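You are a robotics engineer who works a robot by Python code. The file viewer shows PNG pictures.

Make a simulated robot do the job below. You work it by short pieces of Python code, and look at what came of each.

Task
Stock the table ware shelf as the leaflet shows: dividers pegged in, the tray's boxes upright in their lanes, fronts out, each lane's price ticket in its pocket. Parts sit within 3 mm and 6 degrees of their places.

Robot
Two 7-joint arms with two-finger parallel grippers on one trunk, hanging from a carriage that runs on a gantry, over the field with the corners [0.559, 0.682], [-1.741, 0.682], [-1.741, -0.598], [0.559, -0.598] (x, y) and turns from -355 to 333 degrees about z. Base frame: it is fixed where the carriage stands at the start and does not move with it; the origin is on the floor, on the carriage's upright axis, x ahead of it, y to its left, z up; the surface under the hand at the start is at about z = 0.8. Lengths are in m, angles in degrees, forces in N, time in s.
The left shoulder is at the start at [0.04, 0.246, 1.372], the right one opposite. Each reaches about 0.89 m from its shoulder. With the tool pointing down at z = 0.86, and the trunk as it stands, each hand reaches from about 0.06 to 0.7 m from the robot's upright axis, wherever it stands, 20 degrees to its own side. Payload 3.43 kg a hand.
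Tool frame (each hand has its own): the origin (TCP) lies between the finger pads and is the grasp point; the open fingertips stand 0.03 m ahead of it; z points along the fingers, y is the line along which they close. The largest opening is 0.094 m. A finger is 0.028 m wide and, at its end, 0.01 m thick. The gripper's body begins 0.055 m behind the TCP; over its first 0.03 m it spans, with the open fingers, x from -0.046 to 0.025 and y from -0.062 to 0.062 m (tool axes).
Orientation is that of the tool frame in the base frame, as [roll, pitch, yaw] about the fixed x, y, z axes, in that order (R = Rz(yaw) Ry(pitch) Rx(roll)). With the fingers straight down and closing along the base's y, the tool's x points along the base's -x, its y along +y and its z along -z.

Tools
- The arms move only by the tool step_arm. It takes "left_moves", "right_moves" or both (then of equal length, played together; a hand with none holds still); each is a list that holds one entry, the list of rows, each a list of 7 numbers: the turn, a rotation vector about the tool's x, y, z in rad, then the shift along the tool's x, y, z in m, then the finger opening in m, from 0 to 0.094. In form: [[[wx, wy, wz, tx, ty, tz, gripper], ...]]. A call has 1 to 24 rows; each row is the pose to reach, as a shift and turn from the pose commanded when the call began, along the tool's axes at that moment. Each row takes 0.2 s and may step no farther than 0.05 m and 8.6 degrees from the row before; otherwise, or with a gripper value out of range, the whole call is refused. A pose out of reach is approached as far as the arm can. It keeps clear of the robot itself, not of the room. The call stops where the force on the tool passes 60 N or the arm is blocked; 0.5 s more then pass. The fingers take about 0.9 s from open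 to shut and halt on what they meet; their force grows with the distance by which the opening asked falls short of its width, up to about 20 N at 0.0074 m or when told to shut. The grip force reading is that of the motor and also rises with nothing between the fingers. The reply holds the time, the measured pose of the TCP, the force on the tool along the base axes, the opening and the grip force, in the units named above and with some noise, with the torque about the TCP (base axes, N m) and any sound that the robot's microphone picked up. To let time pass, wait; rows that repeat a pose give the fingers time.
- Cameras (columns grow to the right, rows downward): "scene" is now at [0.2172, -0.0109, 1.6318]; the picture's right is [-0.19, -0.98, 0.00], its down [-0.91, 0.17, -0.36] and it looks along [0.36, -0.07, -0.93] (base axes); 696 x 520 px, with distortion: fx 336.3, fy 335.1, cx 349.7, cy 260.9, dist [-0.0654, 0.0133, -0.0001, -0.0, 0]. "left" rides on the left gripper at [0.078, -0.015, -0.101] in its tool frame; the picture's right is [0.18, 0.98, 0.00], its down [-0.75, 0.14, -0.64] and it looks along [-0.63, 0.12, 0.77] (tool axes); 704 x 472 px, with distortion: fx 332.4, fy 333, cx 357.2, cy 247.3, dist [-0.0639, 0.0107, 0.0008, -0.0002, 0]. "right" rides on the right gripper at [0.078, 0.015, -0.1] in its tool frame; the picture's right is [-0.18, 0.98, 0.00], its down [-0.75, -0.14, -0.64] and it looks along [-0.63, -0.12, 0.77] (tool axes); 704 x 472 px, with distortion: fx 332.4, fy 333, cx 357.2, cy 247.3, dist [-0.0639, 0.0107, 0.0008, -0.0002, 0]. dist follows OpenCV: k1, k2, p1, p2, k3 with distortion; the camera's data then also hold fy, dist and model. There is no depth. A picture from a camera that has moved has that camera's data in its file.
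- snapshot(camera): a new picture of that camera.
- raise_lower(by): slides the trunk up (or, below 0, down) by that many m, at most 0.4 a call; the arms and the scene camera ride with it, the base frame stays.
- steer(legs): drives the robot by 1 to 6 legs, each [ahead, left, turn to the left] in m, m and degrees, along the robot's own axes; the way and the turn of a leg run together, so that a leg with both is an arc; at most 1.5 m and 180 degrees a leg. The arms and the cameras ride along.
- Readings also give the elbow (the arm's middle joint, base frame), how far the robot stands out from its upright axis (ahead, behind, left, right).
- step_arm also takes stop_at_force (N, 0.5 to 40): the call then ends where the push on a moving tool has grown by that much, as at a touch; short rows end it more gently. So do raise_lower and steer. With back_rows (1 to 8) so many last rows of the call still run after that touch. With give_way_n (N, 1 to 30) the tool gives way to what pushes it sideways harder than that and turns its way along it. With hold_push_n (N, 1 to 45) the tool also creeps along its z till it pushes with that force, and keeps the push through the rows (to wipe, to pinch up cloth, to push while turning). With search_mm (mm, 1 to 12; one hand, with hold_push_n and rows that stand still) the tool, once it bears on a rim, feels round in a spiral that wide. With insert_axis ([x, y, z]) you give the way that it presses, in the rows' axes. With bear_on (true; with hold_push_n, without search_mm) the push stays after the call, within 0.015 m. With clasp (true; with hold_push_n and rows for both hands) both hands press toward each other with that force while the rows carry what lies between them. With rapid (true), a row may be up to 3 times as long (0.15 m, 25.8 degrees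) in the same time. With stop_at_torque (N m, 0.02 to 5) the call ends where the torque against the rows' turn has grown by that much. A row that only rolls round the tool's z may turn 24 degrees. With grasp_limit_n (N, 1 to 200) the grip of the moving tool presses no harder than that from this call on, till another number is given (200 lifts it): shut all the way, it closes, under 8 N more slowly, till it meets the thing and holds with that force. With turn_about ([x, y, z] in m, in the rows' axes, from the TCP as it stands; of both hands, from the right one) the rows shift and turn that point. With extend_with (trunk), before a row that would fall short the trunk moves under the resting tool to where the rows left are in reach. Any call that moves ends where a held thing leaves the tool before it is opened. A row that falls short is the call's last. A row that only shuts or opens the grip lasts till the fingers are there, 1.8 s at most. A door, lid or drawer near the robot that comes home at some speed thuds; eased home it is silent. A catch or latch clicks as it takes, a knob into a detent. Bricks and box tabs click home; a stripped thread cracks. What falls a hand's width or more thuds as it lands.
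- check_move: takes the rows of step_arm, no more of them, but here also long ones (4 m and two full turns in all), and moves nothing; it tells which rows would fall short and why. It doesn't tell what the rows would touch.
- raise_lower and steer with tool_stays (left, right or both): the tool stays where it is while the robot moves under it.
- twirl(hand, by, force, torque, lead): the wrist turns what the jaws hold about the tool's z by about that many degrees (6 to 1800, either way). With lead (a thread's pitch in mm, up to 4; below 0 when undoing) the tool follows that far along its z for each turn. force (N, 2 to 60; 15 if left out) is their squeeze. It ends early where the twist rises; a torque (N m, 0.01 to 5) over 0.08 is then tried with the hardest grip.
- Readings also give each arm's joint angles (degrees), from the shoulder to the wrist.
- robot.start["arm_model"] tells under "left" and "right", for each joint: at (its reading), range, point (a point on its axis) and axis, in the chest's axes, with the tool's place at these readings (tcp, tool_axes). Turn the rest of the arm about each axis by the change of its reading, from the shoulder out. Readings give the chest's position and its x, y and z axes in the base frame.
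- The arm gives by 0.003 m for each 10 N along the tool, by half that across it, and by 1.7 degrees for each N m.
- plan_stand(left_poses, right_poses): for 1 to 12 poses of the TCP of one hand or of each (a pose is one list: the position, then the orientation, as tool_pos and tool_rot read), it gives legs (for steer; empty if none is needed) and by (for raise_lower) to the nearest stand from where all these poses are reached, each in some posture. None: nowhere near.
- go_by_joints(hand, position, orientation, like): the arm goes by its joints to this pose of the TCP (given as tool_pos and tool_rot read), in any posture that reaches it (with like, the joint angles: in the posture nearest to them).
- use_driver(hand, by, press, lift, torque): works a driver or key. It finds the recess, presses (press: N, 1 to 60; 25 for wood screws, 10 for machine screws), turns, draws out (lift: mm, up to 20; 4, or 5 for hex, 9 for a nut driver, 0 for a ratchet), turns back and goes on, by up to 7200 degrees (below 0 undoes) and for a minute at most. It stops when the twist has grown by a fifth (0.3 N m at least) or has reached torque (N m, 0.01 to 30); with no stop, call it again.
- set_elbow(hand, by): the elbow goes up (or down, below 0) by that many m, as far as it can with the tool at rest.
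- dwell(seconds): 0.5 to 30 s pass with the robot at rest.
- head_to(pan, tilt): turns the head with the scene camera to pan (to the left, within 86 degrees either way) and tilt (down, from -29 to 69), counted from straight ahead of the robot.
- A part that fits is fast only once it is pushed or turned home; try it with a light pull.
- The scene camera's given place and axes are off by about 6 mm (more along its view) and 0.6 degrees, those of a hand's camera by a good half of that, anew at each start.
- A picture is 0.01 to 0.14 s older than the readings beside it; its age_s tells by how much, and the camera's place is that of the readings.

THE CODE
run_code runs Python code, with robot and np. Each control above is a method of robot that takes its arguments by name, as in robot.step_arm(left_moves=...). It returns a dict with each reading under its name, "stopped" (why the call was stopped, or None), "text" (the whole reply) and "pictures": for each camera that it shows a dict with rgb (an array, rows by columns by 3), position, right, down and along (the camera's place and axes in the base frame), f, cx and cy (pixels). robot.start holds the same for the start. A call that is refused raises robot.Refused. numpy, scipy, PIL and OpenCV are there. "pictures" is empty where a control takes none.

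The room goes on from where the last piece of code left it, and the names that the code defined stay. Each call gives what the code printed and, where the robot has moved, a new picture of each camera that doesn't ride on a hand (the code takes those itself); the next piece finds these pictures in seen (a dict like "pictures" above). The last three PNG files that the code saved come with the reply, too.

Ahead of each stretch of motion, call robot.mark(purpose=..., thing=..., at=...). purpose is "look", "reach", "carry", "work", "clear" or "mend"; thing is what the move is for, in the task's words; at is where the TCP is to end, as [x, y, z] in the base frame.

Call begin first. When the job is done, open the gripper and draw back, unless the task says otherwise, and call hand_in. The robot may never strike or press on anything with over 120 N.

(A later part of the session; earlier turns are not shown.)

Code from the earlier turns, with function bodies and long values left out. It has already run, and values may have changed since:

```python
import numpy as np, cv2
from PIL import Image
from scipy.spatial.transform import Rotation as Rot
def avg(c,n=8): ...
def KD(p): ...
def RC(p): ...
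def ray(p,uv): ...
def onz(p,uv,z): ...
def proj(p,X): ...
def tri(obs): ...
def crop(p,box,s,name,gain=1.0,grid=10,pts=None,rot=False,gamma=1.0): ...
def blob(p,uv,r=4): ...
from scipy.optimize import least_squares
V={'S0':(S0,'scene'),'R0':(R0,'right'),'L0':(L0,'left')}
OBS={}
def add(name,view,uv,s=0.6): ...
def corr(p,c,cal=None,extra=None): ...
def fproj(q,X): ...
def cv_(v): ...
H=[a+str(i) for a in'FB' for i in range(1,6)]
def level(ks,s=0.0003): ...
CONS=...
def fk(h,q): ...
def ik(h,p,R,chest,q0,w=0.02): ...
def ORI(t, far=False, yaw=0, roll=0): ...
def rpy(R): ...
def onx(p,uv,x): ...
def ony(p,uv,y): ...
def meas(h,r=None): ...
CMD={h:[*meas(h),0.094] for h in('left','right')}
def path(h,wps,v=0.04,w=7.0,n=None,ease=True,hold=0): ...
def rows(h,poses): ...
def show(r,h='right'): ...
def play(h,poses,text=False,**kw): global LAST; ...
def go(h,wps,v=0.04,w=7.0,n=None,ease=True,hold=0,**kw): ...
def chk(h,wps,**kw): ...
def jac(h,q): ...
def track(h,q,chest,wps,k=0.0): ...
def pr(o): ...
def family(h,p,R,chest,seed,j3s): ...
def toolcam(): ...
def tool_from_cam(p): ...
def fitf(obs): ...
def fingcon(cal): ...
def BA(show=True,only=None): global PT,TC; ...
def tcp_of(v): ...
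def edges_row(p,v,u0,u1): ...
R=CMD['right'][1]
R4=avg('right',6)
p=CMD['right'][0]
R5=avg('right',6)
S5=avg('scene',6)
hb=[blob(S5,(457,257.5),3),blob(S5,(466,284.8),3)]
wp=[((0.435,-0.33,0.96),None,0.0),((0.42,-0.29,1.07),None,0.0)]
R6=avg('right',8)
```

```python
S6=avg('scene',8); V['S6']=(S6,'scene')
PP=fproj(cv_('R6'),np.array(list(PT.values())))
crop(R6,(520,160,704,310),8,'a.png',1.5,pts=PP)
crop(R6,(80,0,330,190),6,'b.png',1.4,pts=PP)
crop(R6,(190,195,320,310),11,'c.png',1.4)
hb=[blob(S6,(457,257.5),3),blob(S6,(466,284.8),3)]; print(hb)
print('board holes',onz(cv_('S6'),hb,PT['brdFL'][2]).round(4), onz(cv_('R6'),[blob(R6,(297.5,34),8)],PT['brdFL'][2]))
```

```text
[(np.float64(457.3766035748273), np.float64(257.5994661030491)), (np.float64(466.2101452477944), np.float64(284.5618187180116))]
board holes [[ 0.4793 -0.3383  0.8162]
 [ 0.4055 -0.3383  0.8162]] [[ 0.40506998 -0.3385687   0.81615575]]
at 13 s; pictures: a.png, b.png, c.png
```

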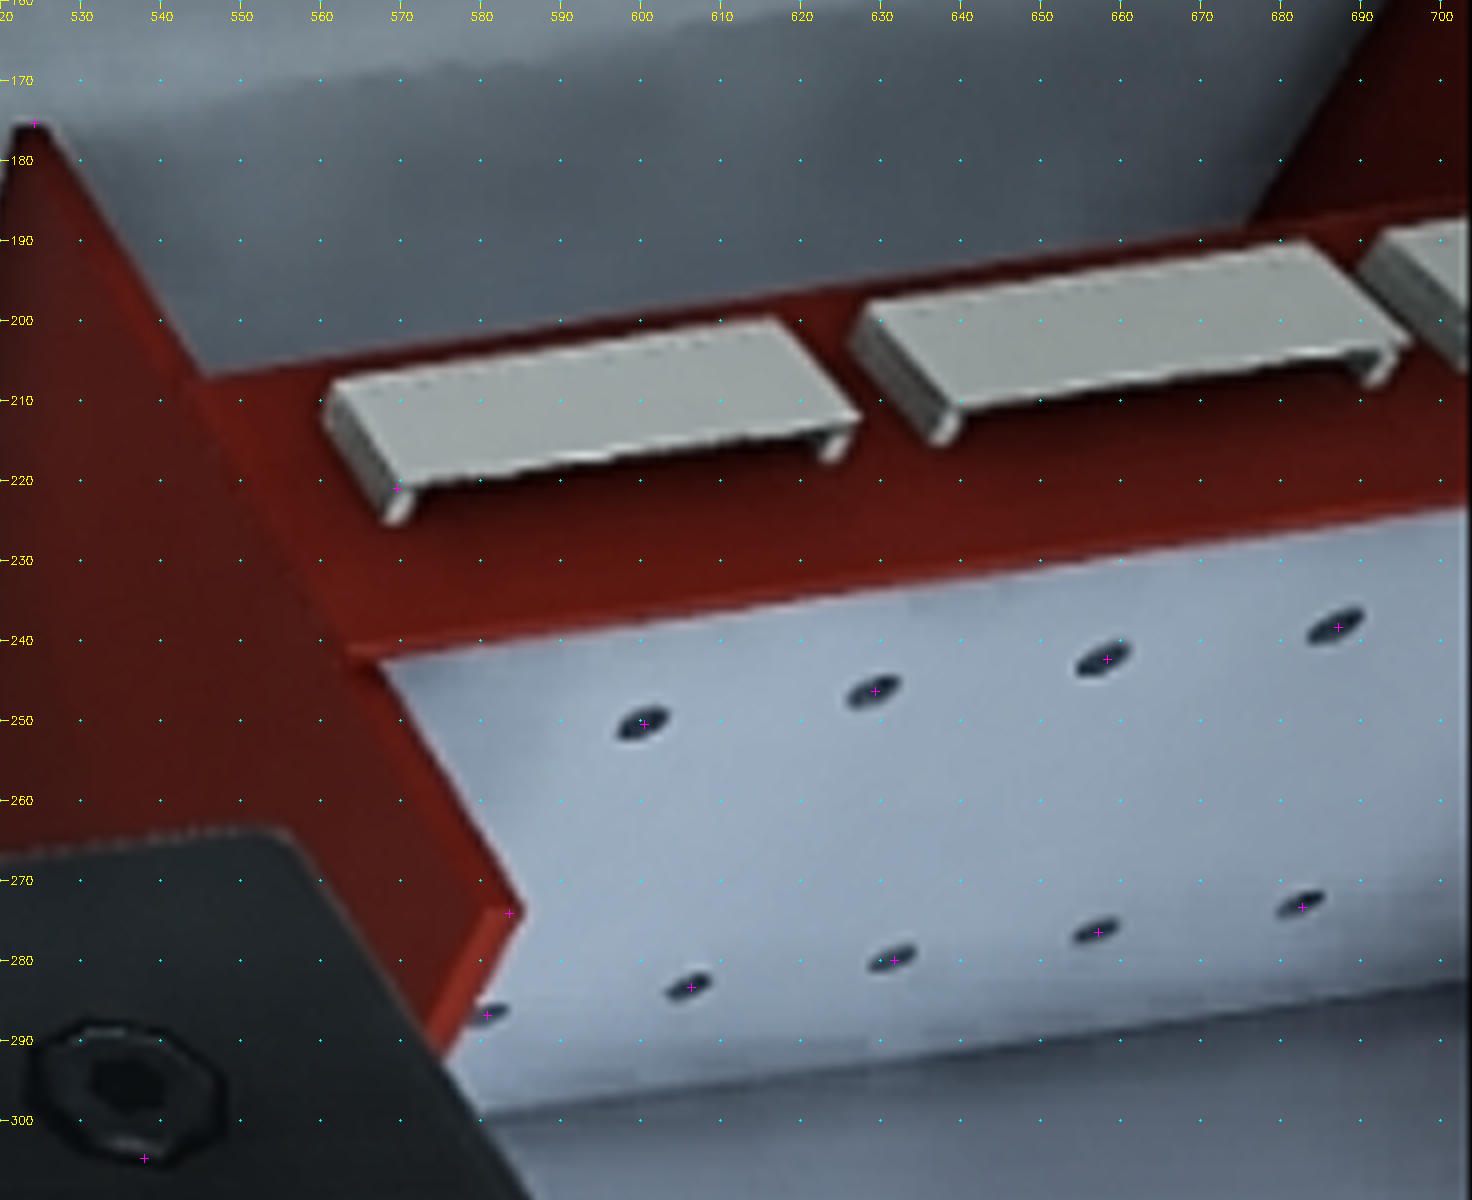

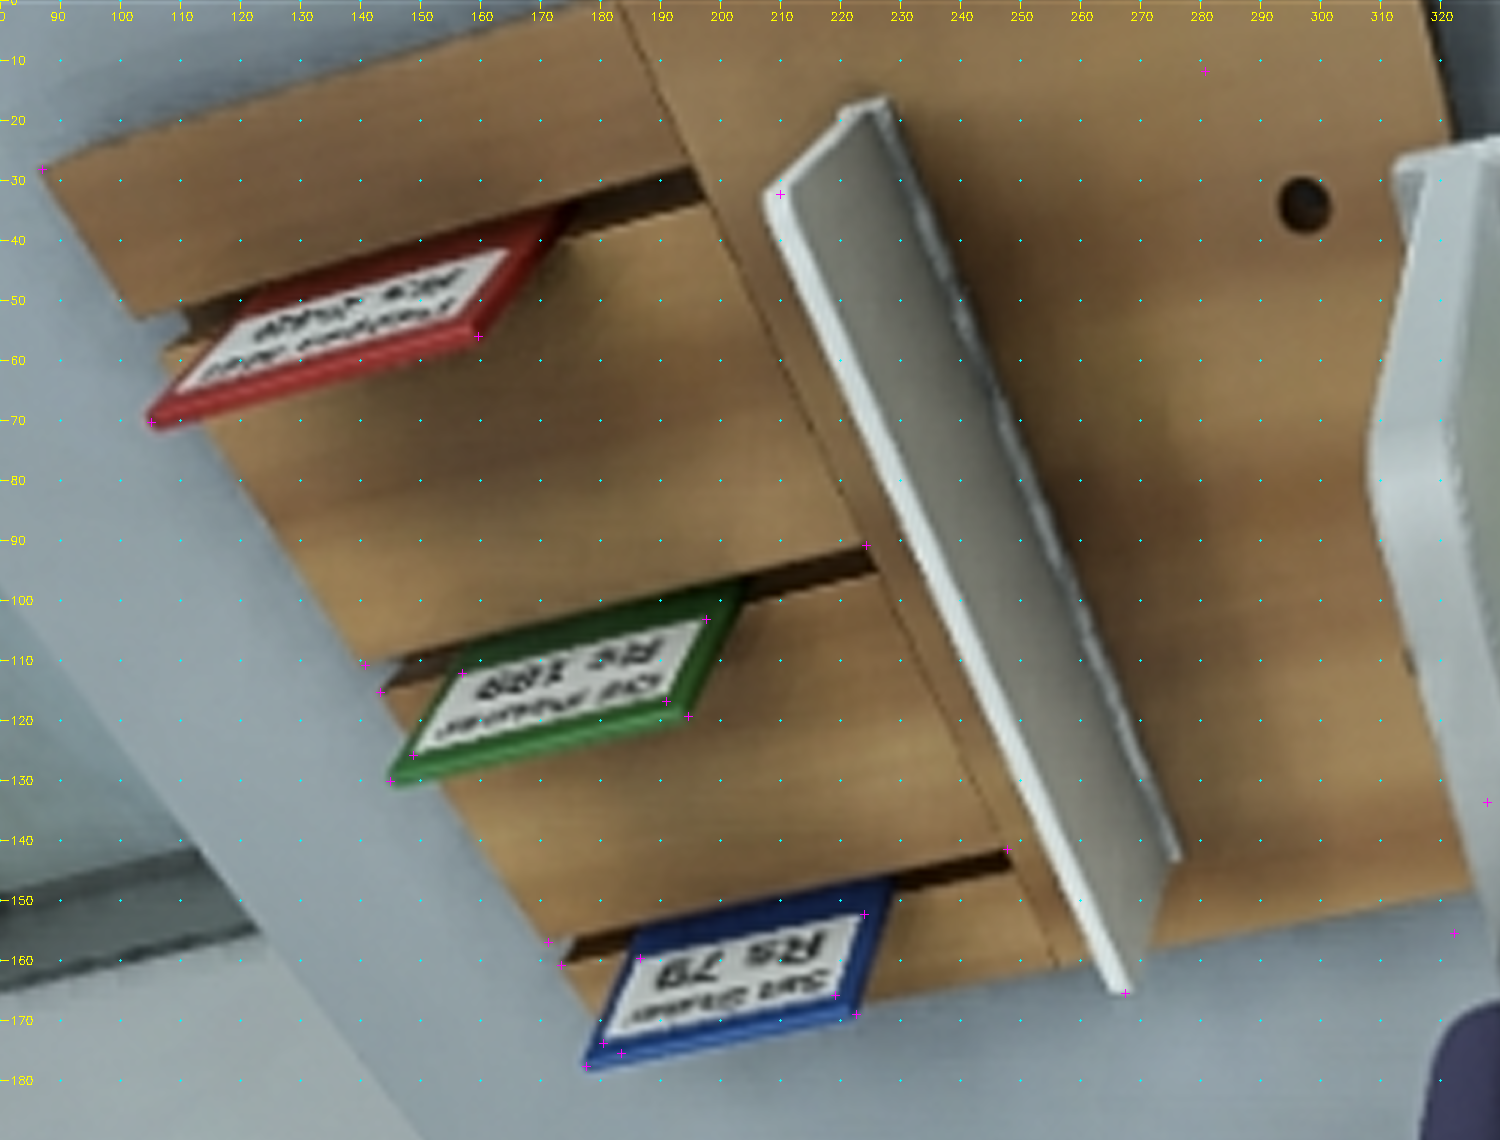

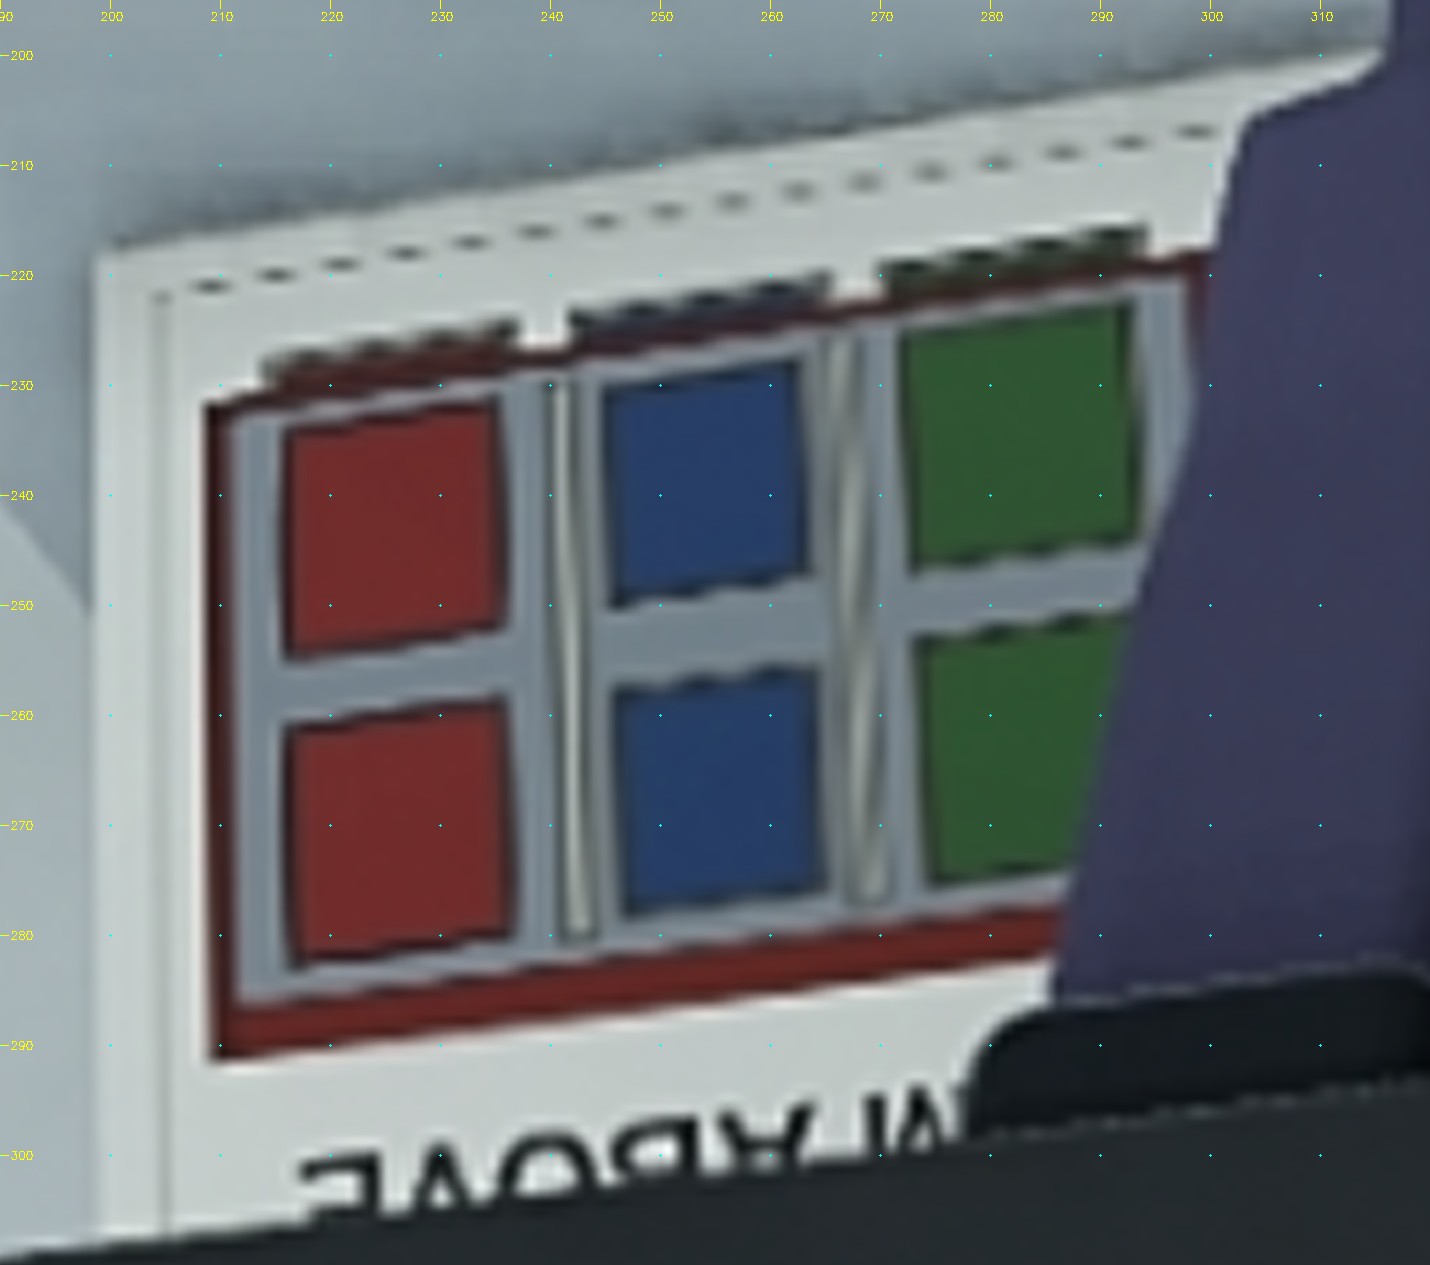

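```python
def addholes(v,keys,r=5,s=0.25):
    for k in keys:
        uv=fproj(cv_(v),PT[k][None])[0]; b=blob(V[v][0],uv,r); add(k,v,b,s); print(k,np.round(np.array(b)-uv,1),end=' ')
    print()
addholes('R6',['F5','F4','F3','F2','B4','B3','B2','B1'])
addholes('S6',H,4,0.2)
add('bhN','S6',hb[1],0.25);add('bhN','R6',blob(R6,(297.5,34),8),0.3)
for k,uv in {'footR':(523.8,175.3),'sideRtopfront':(583.3,273.5),'pocketR_outer_top_R':(570,220.6),'brdNR':(86.5,27.8),'D2far':(266.8,165.7),'slotgN':(140.3,110.8),'slotgF':(143,115.4),'slotbN':(171,157),'slotbF':(173,160.7),'slotgNin':(224,91),'slotbNin':(247.4,141.4),'lgTR':(148.5,125.7),'lgBL':(197.7,102.8),'lbTR':(180.3,173.4),'lbBL':(224,152)}.items(): add(k,'R6',uv,0.6)
for k,d in {'pR_topL':{'R6':(627.8,212),'R1':(681.5,214),'R0':(580,162),'L0':(47.5,163.3)},'pR_botR':{'R6':(561.7,207.5),'R1':(611.3,208.8),'R0':(532,162.3),'L0':(15.5,150)},'pR_botL':{'R6':(617,199.5),'R1':(668.8,200.6),'R0':(573.5,155.8),'L0':(57.5,155.5)},
'pM_topR':{'R6':(638.5,211.3),'R1':(691.5,213),'R0':(587.5,161.3),'L0':(56,164.3)},'pM_topL':{'R6':(696.7,202.7),'R0':(631.3,154.7),'L0':(98.5,170.5)},'pM_botR':{'R6':(628.5,197.5),'R1':(680.5,198.7),'R0':(581.7,154.8),'L0':(65,157)},'pM_botL':{'R6':(683.3,189.8),'R0':(623,148.8),'L0':(108,163.3)},
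'pL_topR':{'R0':(637.3,154),'L0':(106.5,171.5)},'pL_botR':{'R6':(693,188.6),'R0':(630.5,148),'L0':(114.5,164.3)},'pL_botL':{'R0':(671,141.8),'L0':(156.5,170)},
'railBotR':{'R6':(545.3,207.3),'R1':(591.5,208.4),'R0':(520,164.2)},'railTopInR':{'R6':(567.5,242.7),'R1':(620,246),'R0':(536.5,183)},
'pR_wallbackR':{'R6':(569.2,225.4),'R1':(620.3,227.8),'R0':(537.7,173)},'pR_wallbackL':{'R6':(623.7,217.7),'R1':(677.3,219.5),'R0':(578.5,167)},
'lfNR':{'R6':(208.5,231.3),'S0':(514.5,197)},'lfFR':{'R6':(209,291.6)},'lfNL':{'R1':(330.4,219.3),'R0':(332.8,179.2),'S0':(465,205.7)},'lfFL':{'R1':(336.6,285.3),'R0':(336.3,222.7),'S0':(468.5,176.5)},
'lfBL':{'R6':(494,174),'R1':(535.5,172.7),'S0':(369,227.5)},'lfBR':{'R6':(198.6,218.3),'S0':(516,204.6)},
'lfg1':{'R1':(300.7,250.5),'R6':(272.6,247.6)},'lfg2':{'R1':(301.5,256.2),'R6':(272.8,252.6)},'lfb':{'R1':(273,283.8),'R6':(246.5,278.7)},
}.items():
    for v,uv in d.items(): add(k,v,uv,0.6)
del OBS['lfNR'],OBS['lfBR']
BA(only=['p','rail','lf','F','B','bh','side','floor'])
```

```text
F5 [-0.2 -0. ] F4 [-0.1 -0.1] F3 [-0.6  0.1] F2 [-0.3 -0.1] B4 [-0.2 -0.1] B3 [-0. -0.] B2 [-0.3 -0.1] B1 [ 0.5 -0.1] 
F1 [0.1 0. ] F2 [-0.  -0.1] F3 [ 0.  -0.1] F4 [-0.   0.1] F5 [ 0. -0.] B1 [0.1 0.1] B2 [-0.1 -0.4] B3 [-0.2 -0.4] B4 [ 0. -0.] B5 [ 0.1 -0.1] 
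cost 145.5 dof 387
scene [-0.4  -0.03  0.2 ] [-2.7  2.1 18.1] +- [0.19 0.17 0.14] [2.5 2.6 2.1]
left [-0.04  0.26  0.12] [1.1 0.2 1.9] +- [0.15 0.17 0.13] [1.8 1.6 2.3]
right [ 0.24  0.26 -0.09] [-1.1  4.1 -2.8] +- [0.12 0.13 0.11] [0.4 0.5 1. ]
F1 [0.6579 0.0959 0.9195] [1.6 1.3 1.3] e0.1
F2 [0.658  0.062  0.9195] [1.5 1.3 1.3] e0.1
F3 [0.658  0.028  0.9194] [1.5 1.2 1.3] e0.2
F4 [ 0.6578 -0.0059  0.9195] [1.4 1.1 1.3] e0.1
F5 [ 0.6578 -0.0397  0.9195] [1.4 1.1 1.3] e0.1
B1 [0.7338 0.0965 0.9195] [1.8 1.5 1.4] e0.4
B2 [0.7331 0.0619 0.9195] [1.7 1.4 1.4] e0.3
B3 [0.733  0.028  0.9195] [1.7 1.3 1.4] e0.3
B4 [ 0.7327 -0.0059  0.9195] [1.6 1.2 1.4] e0.2
B5 [ 0.7328 -0.04    0.9195] [1.6 1.2 1.4] e0.1
sideRtopfront [ 0.6263 -0.0924  0.9691] [1.9 1.4 1.6] e1.2
sideLtopfront [0.6268 0.1471 0.9692] [2.4 1.9 2.7] e0.2
sideLtopback [0.7697 0.1469 0.9718] [3.3 2.9 3.1] e1.4
sideRtopback [ 0.7693 -0.0934  0.9703] [3.4 2.7 2.7] e2.0
floorBL [0.7646 0.142  0.9217] [3.4 3.  3.5] e0.1
floorBR [ 0.7646 -0.0902  0.9201] [3.1 2.6 3. ] e0.3
pocketL_outer_top_L [0.6168 0.1359 0.9034] [1.8 1.6 1.8] e0.4
pocketR_outer_top_R [ 0.6158 -0.0806  0.9042] [1.5 1.1 1.5] e0.7
bhN [ 0.4051 -0.3384  0.816 ] [1.4 1.2 4.7] e0.0
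pR_topL [ 0.6148 -0.0169  0.9047] [1.4 1.2 1.4] e0.8
pR_botR [ 0.6144 -0.0807  0.8832] [1.4 1.  1.5] e0.3
pR_botL [ 0.6143 -0.0168  0.883 ] [1.5 1.2 1.5] e0.4
pM_topR [ 0.6158 -0.005   0.9043] [1.5 1.2 1.4] e0.9
pM_topL [0.6147 0.0594 0.9053] [1.5 1.3 1.5] e0.5
pM_botR [ 0.6138 -0.0043  0.8836] [1.5 1.2 1.5] e0.4
pM_botL [0.615  0.0605 0.8822] [1.6 1.3 1.5] e0.3
pL_topR [0.6161 0.0699 0.9034] [1.6 1.4 1.6] e0.2
pL_botR [0.6147 0.0711 0.883 ] [1.6 1.4 1.5] e0.6
pL_botL [0.6147 0.1353 0.8822] [1.7 1.5 1.7] e0.3
railBotR [ 0.6227 -0.0932  0.8704] [2.5 1.9 2.7] e0.4
railTopInR [ 0.6261 -0.0901  0.9265] [2.3 1.6 2.1] e0.1
pR_wallbackR [ 0.622  -0.08    0.9055] [2.3 1.8 2.3] e0.1
pR_wallbackL [ 0.6218 -0.0187  0.9056] [2.3 2.1 2.2] e0.2
lfNL [ 0.6182 -0.4018  0.8263] [2.6 1.4 3.5] e0.5
lfFL [ 0.661  -0.402   0.9008] [2.5 1.2 2.5] e0.4
lfBL [ 0.6109 -0.1359  0.8069] [2.2 1.4 2.8] e0.5
lfg1 [ 0.6417 -0.4465  0.8518] [8.9 4.2 8.6] e0.1
lfg2 [ 0.6405 -0.4441  0.8628] [8.7 4.1 8.2] e0.1
lfb [ 0.6624 -0.4881  0.8841] [9.9 5.6 8.1] e0.0
at 13 s; pictures: none, as the robot has not moved
```

```python
def rect(v,O,ex,ey,w,h,s,gain=1.4):
    q=cv_(v); xs=np.arange(int(w*s))/s; ys=np.arange(int(h*s))/s
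    X=O+xs[None,:,None]*ex+ys[:,None,None]*ey
    uv=fproj(q,X.reshape(-1,3)).reshape(len(ys),len(xs),2).astype(np.float32)
    return np.clip(cv2.remap(V[v][0]['rgb'].astype(np.float32),uv[...,0],uv[...,1],cv2.INTER_CUBIC)*gain,0,255).astype(np.uint8)
up=np.array([0.5,0,0.866]); O=PT['lfFL']+up*0.008+np.array([0,0.008,0])
A=rect('R1',O,np.array([0,-1.,0]),-up,0.16,0.11,8000);B=rect('R6',O,np.array([0,-1.,0]),-up,0.16,0.11,8000)
def gridded(im,step=50):
    im=im.copy()
    for x in range(0,im.shape[1],step):
        cv2.putText(im,str(x),(x,12),0,0.4,(255,0,255),1)
        for y in range(0,im.shape[0],step): cv2.circle(im,(x,y),1,(255,0,255),-1)
    for y in range(0,im.shape[0],step): cv2.putText(im,str(y),(2,y),0,0.4,(255,0,255),1)
    return im
Image.fromarray(gridded(A)).save('a.png');Image.fromarray(gridded(B)).save('b.png')
def trans(prof,th=6):
    d=np.abs(np.gradient(prof.astype(float),axis=0)).sum(1)
    from scipy.signal import find_peaks
    return find_peaks(d,height=th,distance=8)[0].tolist()
for nm_,I in(('R1',A),('R6',B)):
    print(nm_,'row front',trans(I[520:600].mean(0),4),'row back',trans(I[220:300].mean(0),4))
    for x in (260,620,980): print('  col',x,trans(I[:,x-60:x+60].mean(1),4))
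```

```text
R1 row front [11, 21, 61, 90, 142, 156, 384, 399, 448, 463, 478, 491, 500, 517, 720, 736, 756, 769, 780, 796, 809, 820, 836] row back [7, 19, 63, 93, 141, 155, 168, 386, 400, 430, 444, 465, 477, 501, 517, 721, 741, 754, 768, 787, 808, 823, 843]
  col 260 [6, 22, 49, 64, 126, 148, 402, 465, 718, 736, 771, 792, 872]
  col 620 [5, 69, 126, 161, 180, 396, 475, 711, 737, 797]
  col 980 [7, 68]
R6 row front [100, 123, 143, 163, 378, 396, 425, 439, 461, 474, 496, 717, 735, 755, 770, 783, 804, 819, 844, 1062, 1077, 1111, 1131, 1147, 1163, 1178, 1225] row back [399, 431, 454, 467, 498, 719, 737, 756, 770, 783, 822, 834, 843, 1067, 1082, 1096, 1134, 1167, 1183, 1203]
  col 260 [18, 68, 122, 150, 403, 466, 718, 737, 773, 794, 809, 872]
  col 620 [68, 129, 161, 396, 479, 696, 713, 740, 796]
  col 980 [73, 128, 156, 171, 394, 410, 470, 707, 724, 743, 804]
at 13 s; pictures: a.png, b.png
```

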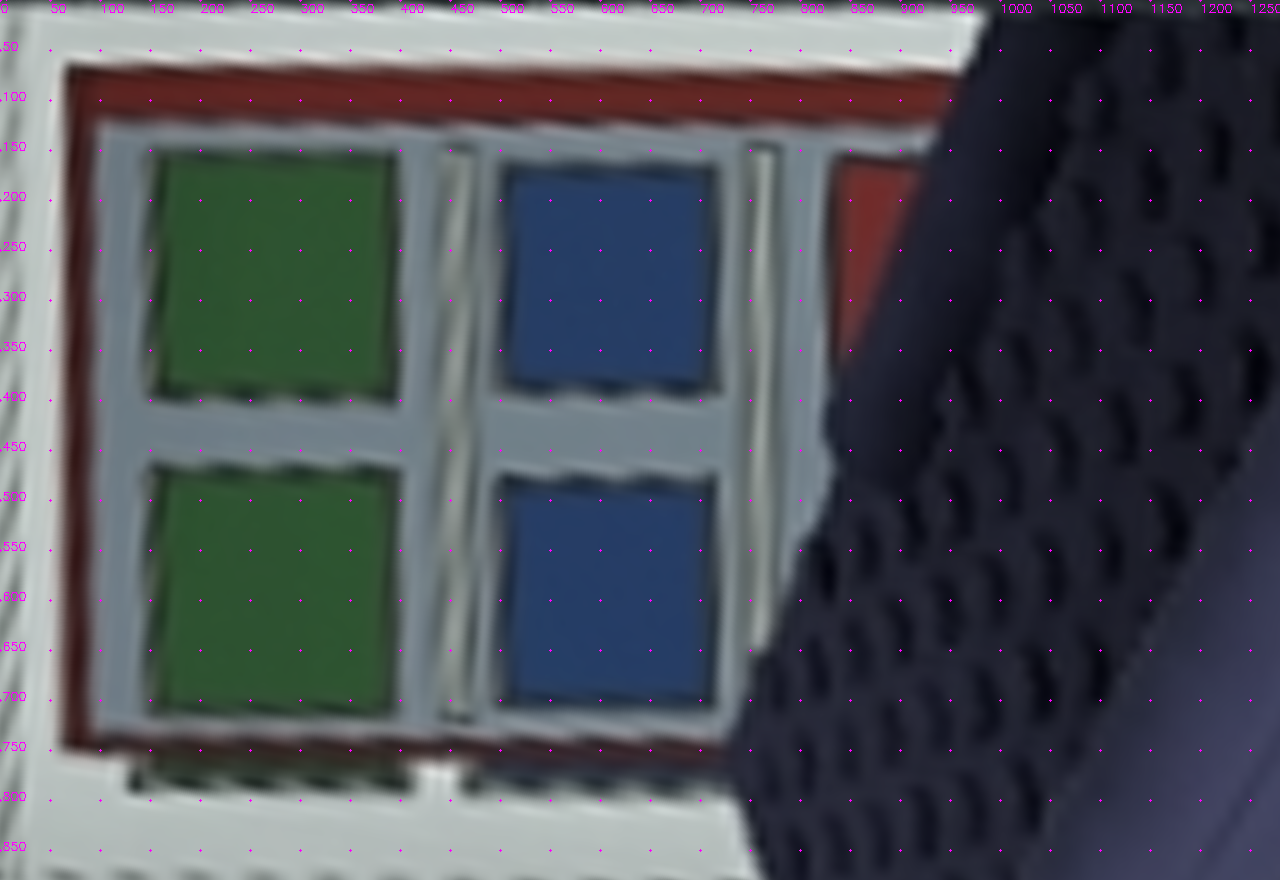

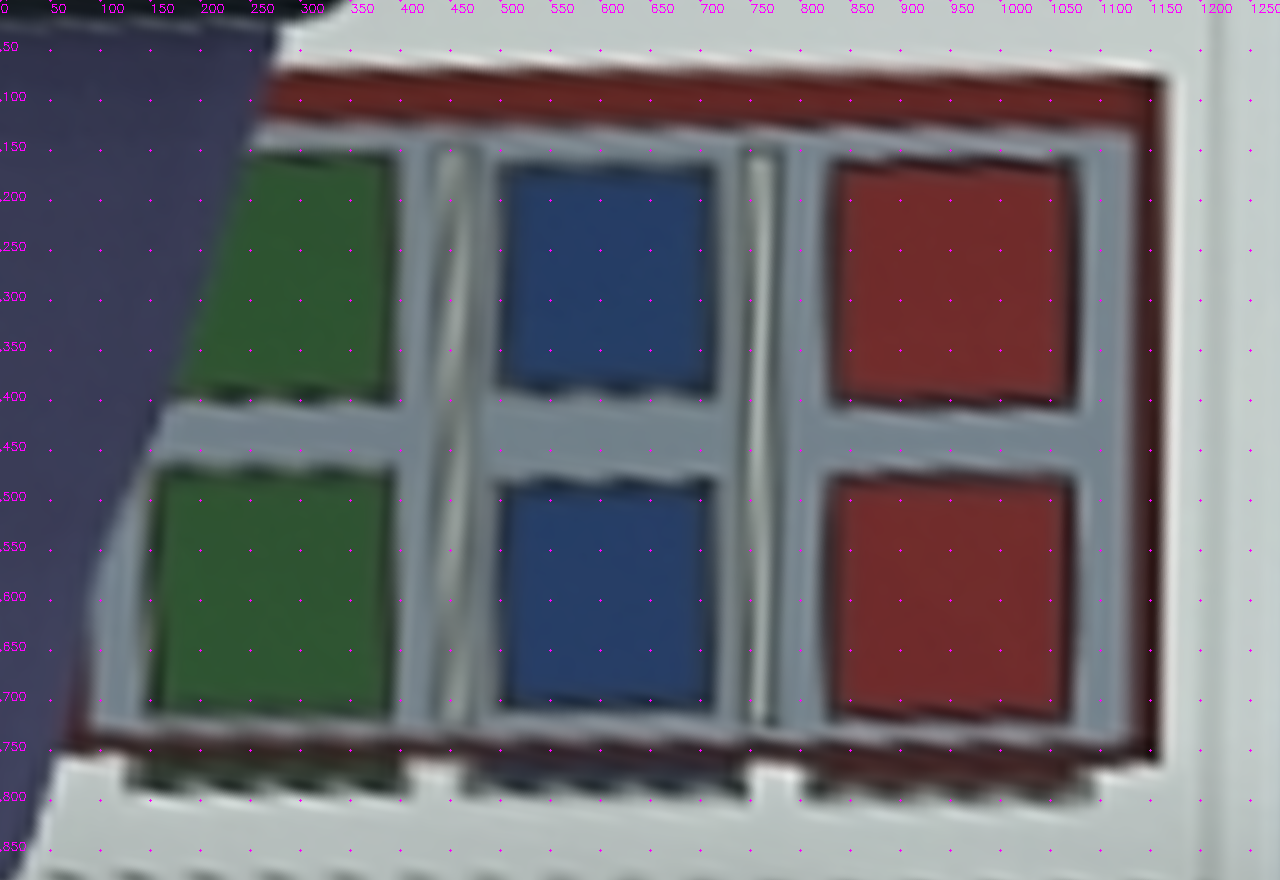

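```python
def g8(p): return np.clip(p['rgb'].mean(2)*1.4,0,255).astype(np.uint8)
def transfer(va,vb,keys=None,win=15,s=0.5):
    ks=[k for k,o in OBS.items() if any(x[0]==va for x in o) and k in PT and (keys is None or k in keys)]
    a=np.array([[x[1] for x in OBS[k] if x[0]==va][0] for k in ks],np.float32)
    X=np.array([PT[k] for k in ks]); g=(a+fproj(cv_(vb),X)-fproj(cv_(va),X)).astype(np.float32)
    b,st,er=cv2.calcOpticalFlowPyrLK(g8(V[va][0]),g8(V[vb][0]),a.reshape(-1,1,2),g.reshape(-1,1,2).copy(),winSize=(win,win),maxLevel=1,flags=cv2.OPTFLOW_USE_INITIAL_FLOW)
    b=b.reshape(-1,2)
    for k,u,gg,t,e in zip(ks,b,g,st.ravel(),er.ravel()):
        if t and e<12: add(k,vb,u,s)
        print(k,(u-gg).round(1),round(float(e),1),end='; ')
    print()
transfer('R3','R4',['lgTL','lgTR','lgBL','lgBR','lbBL','lbBR','slotgN','slotgF','slotbN','slotbF','tgL','tgR'])
BA(show=False)
pt,Rt=tcp_of('R4'); print(pt,rpy(Rt))
zb=PT['brdFL'][2]
ft=onz(cv_('R4'),[(312,27.5),(333.7,23.8)],zb+0.004); print('foot',ft.round(4))
PEG=np.array([Rt.T@(np.array([x,-0.3384,zb])-pt) for x in (0.4052,0.4802)]); print(PEG.round(4))
RG=Rt.copy()
r=robot.steer(legs=[[0.13,0.15,0]]); LAST=r; print(r['text'])
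```

```text
tgL [-0.3 -1.2] 4.5; tgR [-0.  -1.3] 4.9; lgTL [-0.3 -1.5] 5.1; lgTR [-0.  -1.4] 5.1; lgBL [-0.3 -1.2] 3.5; lgBR [-0.  -1.2] 5.8; lbBL [-0.6 -1.1] 3.8; lbBR [-0.4 -0.9] 5.5; slotgN [-0.1 -0.6] 5.7; slotgF [-0.3 -0.8] 7.2; slotbN [-0.3 -0.7] 4.5; slotbF [-0.4 -0.9] 5.5; 
cost 148.6 dof 411
scene [-0.4  -0.03  0.21] [-2.8  2.2 18. ] +- [0.19 0.17 0.14] [2.5 2.6 2.1]
left [-0.04  0.26  0.12] [1.2 0.2 1.9] +- [0.15 0.17 0.13] [1.8 1.6 2.3]
right [ 0.24  0.26 -0.09] [-1.1  4.1 -2.8] +- [0.12 0.13 0.11] [0.4 0.5 1. ]
[ 0.43993635 -0.3389326   0.85674303] [-179.88729402    7.97494261  179.71775034]
foot [[ 0.3775 -0.342   0.8198]
 [ 0.3779 -0.3345  0.8198]]
[[ 0.0401  0.0004  0.0357]
 [-0.0342  0.0008  0.0461]]
time: 15.0
left_tool_pos: [0.5353, 0.5657, 1.2522]
left_tool_rot: [-179.9, 0.1, 180.0]
left_force: [-0.2, -0.4, 0.3]
left_ft_torque: [0.0, 0.0, -0.02]
left_finger_gap: 0.094
left_grasp_force: 0.0
left_joint angles: [-15.6, 129.6, 16.4, 115.5, -68.6, 32.2, 133.1]
left_elbow: [0.2557, 0.6567, 1.5784]
right_tool_pos: [0.549, -0.1376, 1.0693]
right_tool_rot: [-180.0, 8.0, 179.7]
right_force: [0.4, -0.6, -1.2]
right_ft_torque: [0.01, 0.02, 0.01]
right_finger_gap: 0.0077
right_grasp_force: 19.8
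right_joint angles: [95.7, 60.8, -104.2, 122.4, -76.9, -9.6, 150.9]
right_elbow: [0.3591, -0.3736, 1.3827]
trunk travel left (down, up): [-0.524, 0.257]
robot x, y, heading: [0.1298, 0.1518, 0.0]
stands out: [0.46, 0.094, 0.586, 0.6]
chest position: [0.1286, 0.1542, 1.3715]
chest axes: [[1.0, 0.0001, 0.0001], [-0.0001, 1.0, 0.0002], [-0.0001, -0.0002, 1.0]]
head pan, tilt: [-10.8, 68.6]
at 15 s; pictures: scene
```

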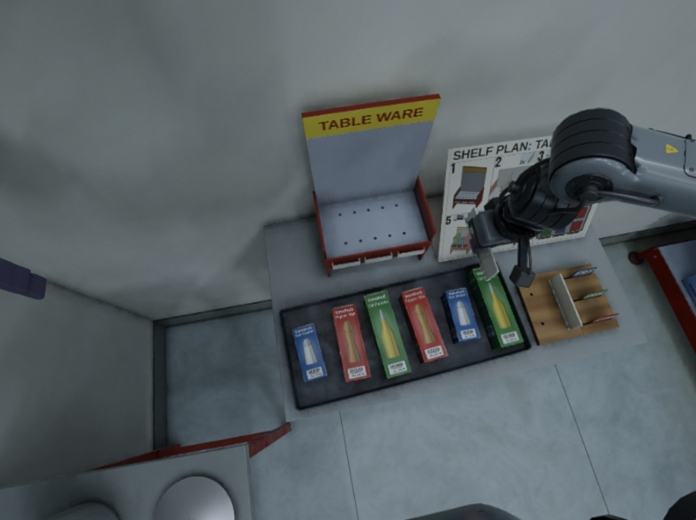

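```python
Rz=Rot.from_euler('z',0.1,degrees=True).as_matrix()
for h in CMD:
    CMD[h][0]=Rz@(CMD[h][0]-np.array([-0.0015,-0.0004,0]))+np.array([0.1298,0.1518,0]); CMD[h][1]=Rz@CMD[h][1]
show(LAST)
S7=avg('scene',8); V['S7']=(S7,'scene'); addholes('S7',H,4,0.2)
R7=avg('right',6); V['R7']=(R7,'right')
crop(R7,(0,0,704,330),2.2,'a.png',1.4,grid=50,pts=fproj(cv_('R7'),np.array(list(PT.values()))))
robot.mark(purpose='carry',thing='first divider',at=[0.693,0.0615,0.96])
wp=[((0.655,0.04,1.045),ORI(8,yaw=-0.35),0.0),((0.690,0.0615,0.987),None,0.0)]
chk('right',wp)
go('right',wp,v=0.035,hold=1)
R8=avg('right',8); V['R8']=(R8,'right'); print(tcp_of('R8')[0])
crop(R8,(0,0,704,330),2.2,'b.png',1.4,grid=50,pts=fproj(cv_('R8'),np.array(list(PT.values()))))
```

```text
t 15.0 stop None pos [0.549, -0.1376, 1.0693] err mm [-2.8 -0.5 -0.7] rot err [-0. -0. -0.] F [0.4, -0.6, -1.2] T [0.01, 0.02, 0.01] gap 0.0077 19.8 q [95.7, 60.8, -104.2, 122.4, -76.9, -9.6, 150.9] chest [0.1286, 0.1542, 1.3715]
F1 [-0.5 -0.2] F2 [-0.4  0. ] F3 [-0.4  0. ] F4 [-0.4 -0.1] F5 [-0.3  0. ] B1 [-0.2 -0. ] B2 [-0.1  0.1] B3 [-0.3  0.1] B4 [-0.2 -0. ] B5 [-0.3  0.1] 
9 every row is in reach
t 17.4 stop None pos [0.6868, 0.0612, 0.9878] err mm [-3.2 -0.3  0.8] rot err [-0.   -0.    0.05] F [0.1, -0.3, 0.2] T [0.03, -0.03, -0.01] gap 0.0077 19.8 q [88.7, 16.4, -110.7, 79.1, -65.6, -4.5, 153.6] chest [0.1289, 0.1544, 1.3715]
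[0.68558943 0.06179698 0.98848002]
at 17 s; pictures: scene, a.png, b.png
```

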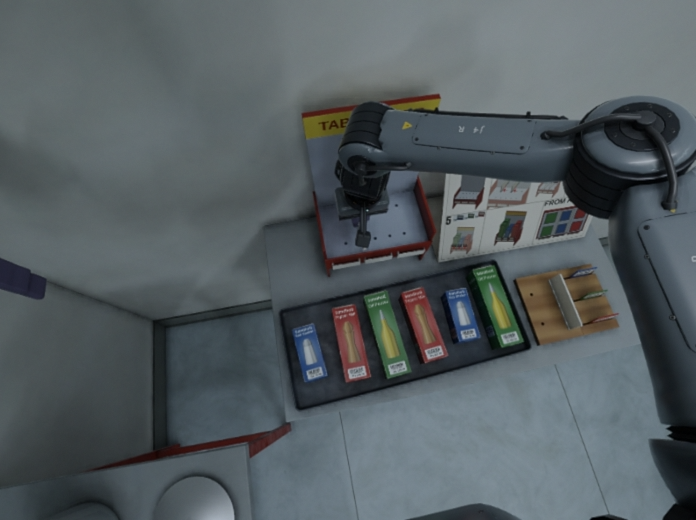

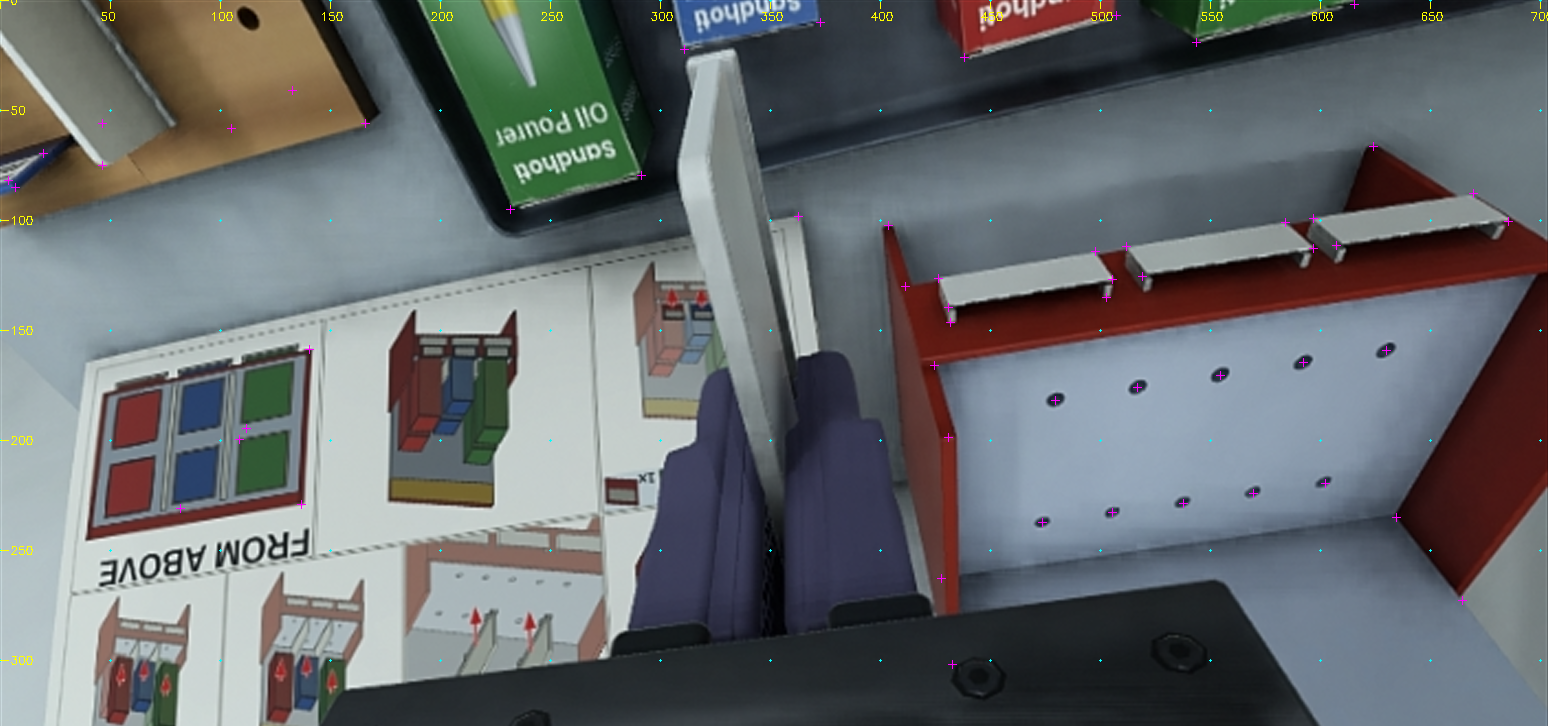

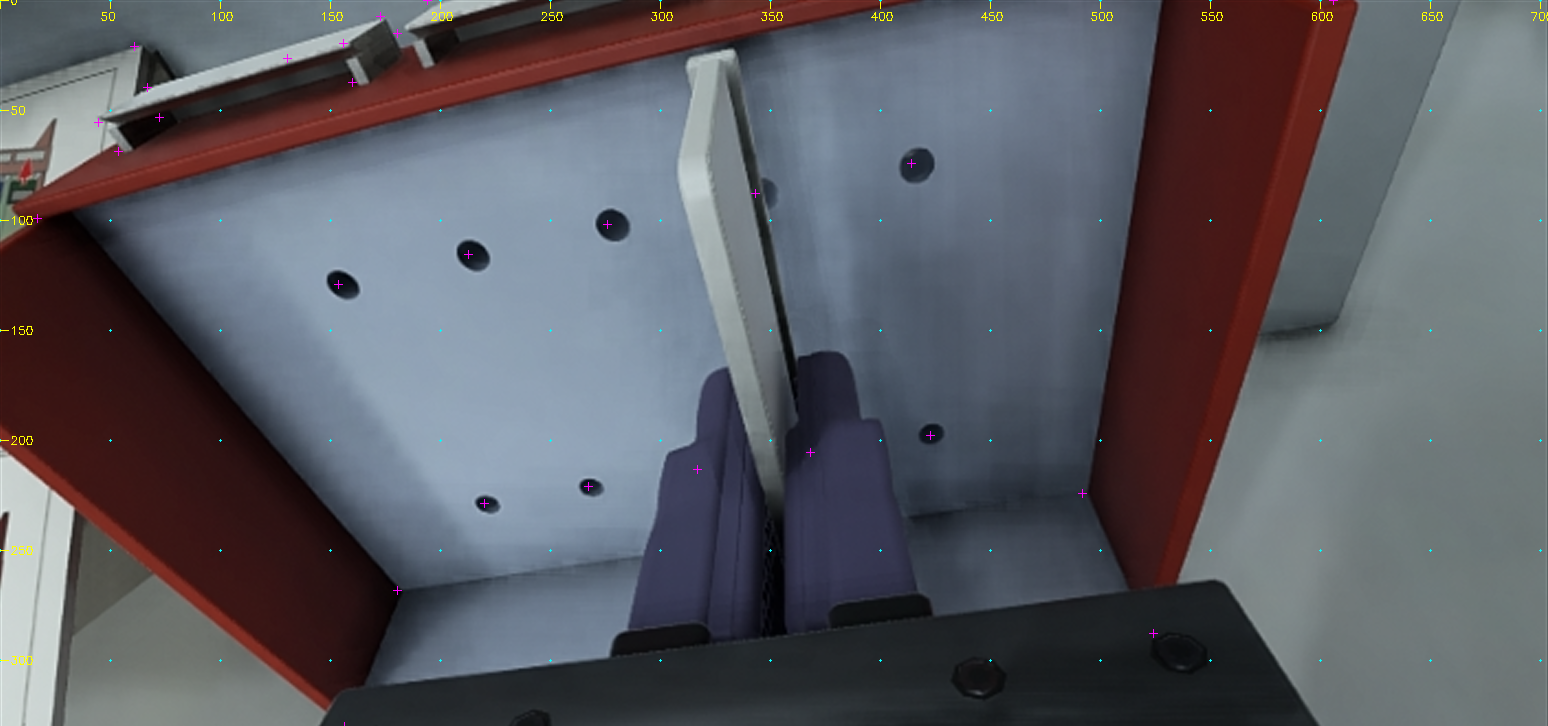

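```python
from scipy.ndimage import map_coordinates, gaussian_filter1d
def holefit(v,X,rad=0.0036):
    q=cv_(v); g=V[v][0]['rgb'].mean(2); c=np.array(X,float)
    uv=blob(V[v][0],fproj(q,c[None])[0],int(max(4,rad/np.linalg.norm(c-q['position'])*332*1.6))); c=onz(q,[uv],c[2])[0]
    th=np.linspace(0,2*np.pi,48,endpoint=False); rr=np.linspace(0.0018,0.0058,41)
    for it in range(3):
        Pw=c+np.stack([np.cos(th)[:,None]*rr,np.sin(th)[:,None]*rr,0*np.cos(th)[:,None]*rr],-1)
        u=fproj(q,Pw.reshape(-1,3)); I=map_coordinates(g,[u[:,1],u[:,0]],order=3).reshape(48,41)
        d=gaussian_filter1d(I,2,axis=1,order=1); r=rr[d.argmax(1)]
        s=least_squares(lambda x:(x[0]*np.cos(th)+x[1]*np.sin(th)+x[2]-r)*1e4,[0,0,rad],loss='soft_l1',x_scale=1e-3)
        c=c+[s.x[0],s.x[1],0]
    return fproj(q,c[None])[0],s.x[2],np.std(s.fun)/10
def addh(v,keys,s=0.25):
    for k in keys:
        uv,r,sd=holefit(v,PT[k]); add(k,v,uv,s); print(k,(uv-fproj(cv_(v),PT[k][None])[0]).round(1),'r%.2f sd%.2f'%(r*1000,sd),end='; ')
    print()
addh('R7',H); addh('R8',['F1','F3','F4','F5','B1','B4','B5'])
def gridcon(D):
    X=np.array([D[k][:2] for k in H]); c=X.mean(0)
    ex=(X[5:].mean(0)-X[:5].mean(0)); u=ex/np.linalg.norm(ex); w=np.array([-u[1],u[0]])
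    j=np.tile([2,1,0,-1,-2],2); i=np.repeat([-.5,.5],5); sp=((X-c)@w*j).sum()/(j*j).sum()
    return ((X-c-i[:,None]*ex-j[:,None]*sp*w)/0.0001).ravel()
CONS.append(gridcon)
for k,d in {'floorBL':{'R7':(635,234.8),'R8':(494.5,223.5)},'floorBR':{'R8':(181,268)},'b6TR':{'R7':(232,94)},'b6TL':{'R7':(291.5,79)},'b4TR':{'R7':(438.5,25)},'b3TR':{'R7':(543.5,18.5)},'footL':{'R7':(623,66.5)},'footR':{'R7':(403.5,102.3)}}.items():
    for v,uv in d.items(): add(k,v,uv,1.0)
BA(only=['F','B','floor'])
pt,Rt=tcp_of('R8'); print('tcp',pt.round(4),rpy(Rt).round(2),rpy(RG).round(2))
pg=pt+PEG@Rt.T; print(pg.round(4),'\n',(np.array([PT['F2'],PT['B2']])-pg).round(4))
crop(R7,(170,230,290,330),10,'a.png',1.4,grid=0,rot=True)
```

```text
F1 [-0.4 -0. ] r3.59 sd0.14; F2 [-0.3 -0.2] r3.49 sd0.14; F3 [-0.1 -0.2] r3.60 sd0.08; F4 [ 0.1 -0.2] r3.56 sd0.13; F5 [ 0.1 -0.1] r3.56 sd0.10; B1 [-0.8 -0.8] r3.49 sd0.13; B2 [-0.4 -0.5] r3.60 sd0.20; B3 [-0.3 -0.4] r3.54 sd0.12; B4 [-0.1 -0.2] r3.54 sd0.18; B5 [ 0.1 -0.3] r3.49 sd0.15; 
F1 [2.5 1.1] r3.69 sd0.06; F3 [2.4 0.4] r3.69 sd0.06; F4 [2.4 0.6] r3.70 sd0.05; F5 [1.9 0.4] r3.65 sd0.05; B1 [ 0.5 -0.4] r3.62 sd0.07; B4 [1.4 0.4] r3.57 sd0.09; B5 [1.3 0.4] r3.68 sd0.11; 
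cost 171.2 dof 503
scene [-0.47  0.02  0.18] [-3.9  1.3 17.4] +- [0.17 0.14 0.1 ] [2.1 2.4 1.6]
left [-0.03  0.23  0.13] [2.3 0.6 2.1] +- [0.14 0.14 0.12] [1.6 1.5 2.1]
right [ 0.29  0.32 -0.08] [-1.3  4.3 -2.8] +- [0.1  0.09 0.08] [0.3 0.4 1. ]
F1 [0.6585 0.0969 0.9189] [1.  0.7 1. ] e0.2
F2 [0.6584 0.0629 0.9189] [0.9 0.7 1. ] e0.1
F3 [0.6584 0.0289 0.9189] [0.9 0.6 1. ] e0.3
F4 [ 0.6583 -0.0051  0.9189] [0.9 0.6 1. ] e0.2
F5 [ 0.6582 -0.0391  0.9189] [0.9 0.6 1. ] e0.1
B1 [0.7336 0.0968 0.9191] [1.  0.8 1. ] e0.5
B2 [0.7335 0.0627 0.9189] [1.  0.7 1. ] e0.3
B3 [0.7334 0.0287 0.919 ] [1.  0.7 1. ] e0.2
B4 [ 0.7333 -0.0053  0.9189] [1.  0.7 1. ] e0.2
B5 [ 0.7333 -0.0393  0.9189] [1.  0.6 1. ] e0.1
floorBL [0.7651 0.144  0.9208] [2.1 1.4 2. ] e0.4
floorBR [ 0.7648 -0.0897  0.9195] [2.6 2.3 2.6] e0.4
tcp [0.6854 0.0616 0.9883] [-179.88    8.01  179.71] [-179.89    7.97  179.72]
[[0.6507 0.0621 0.9473]
 [0.7257 0.0621 0.9474]] 
 [[ 0.0078  0.0008 -0.0285]
 [ 0.0078  0.0006 -0.0285]]
at 17 s; pictures: a.png
```

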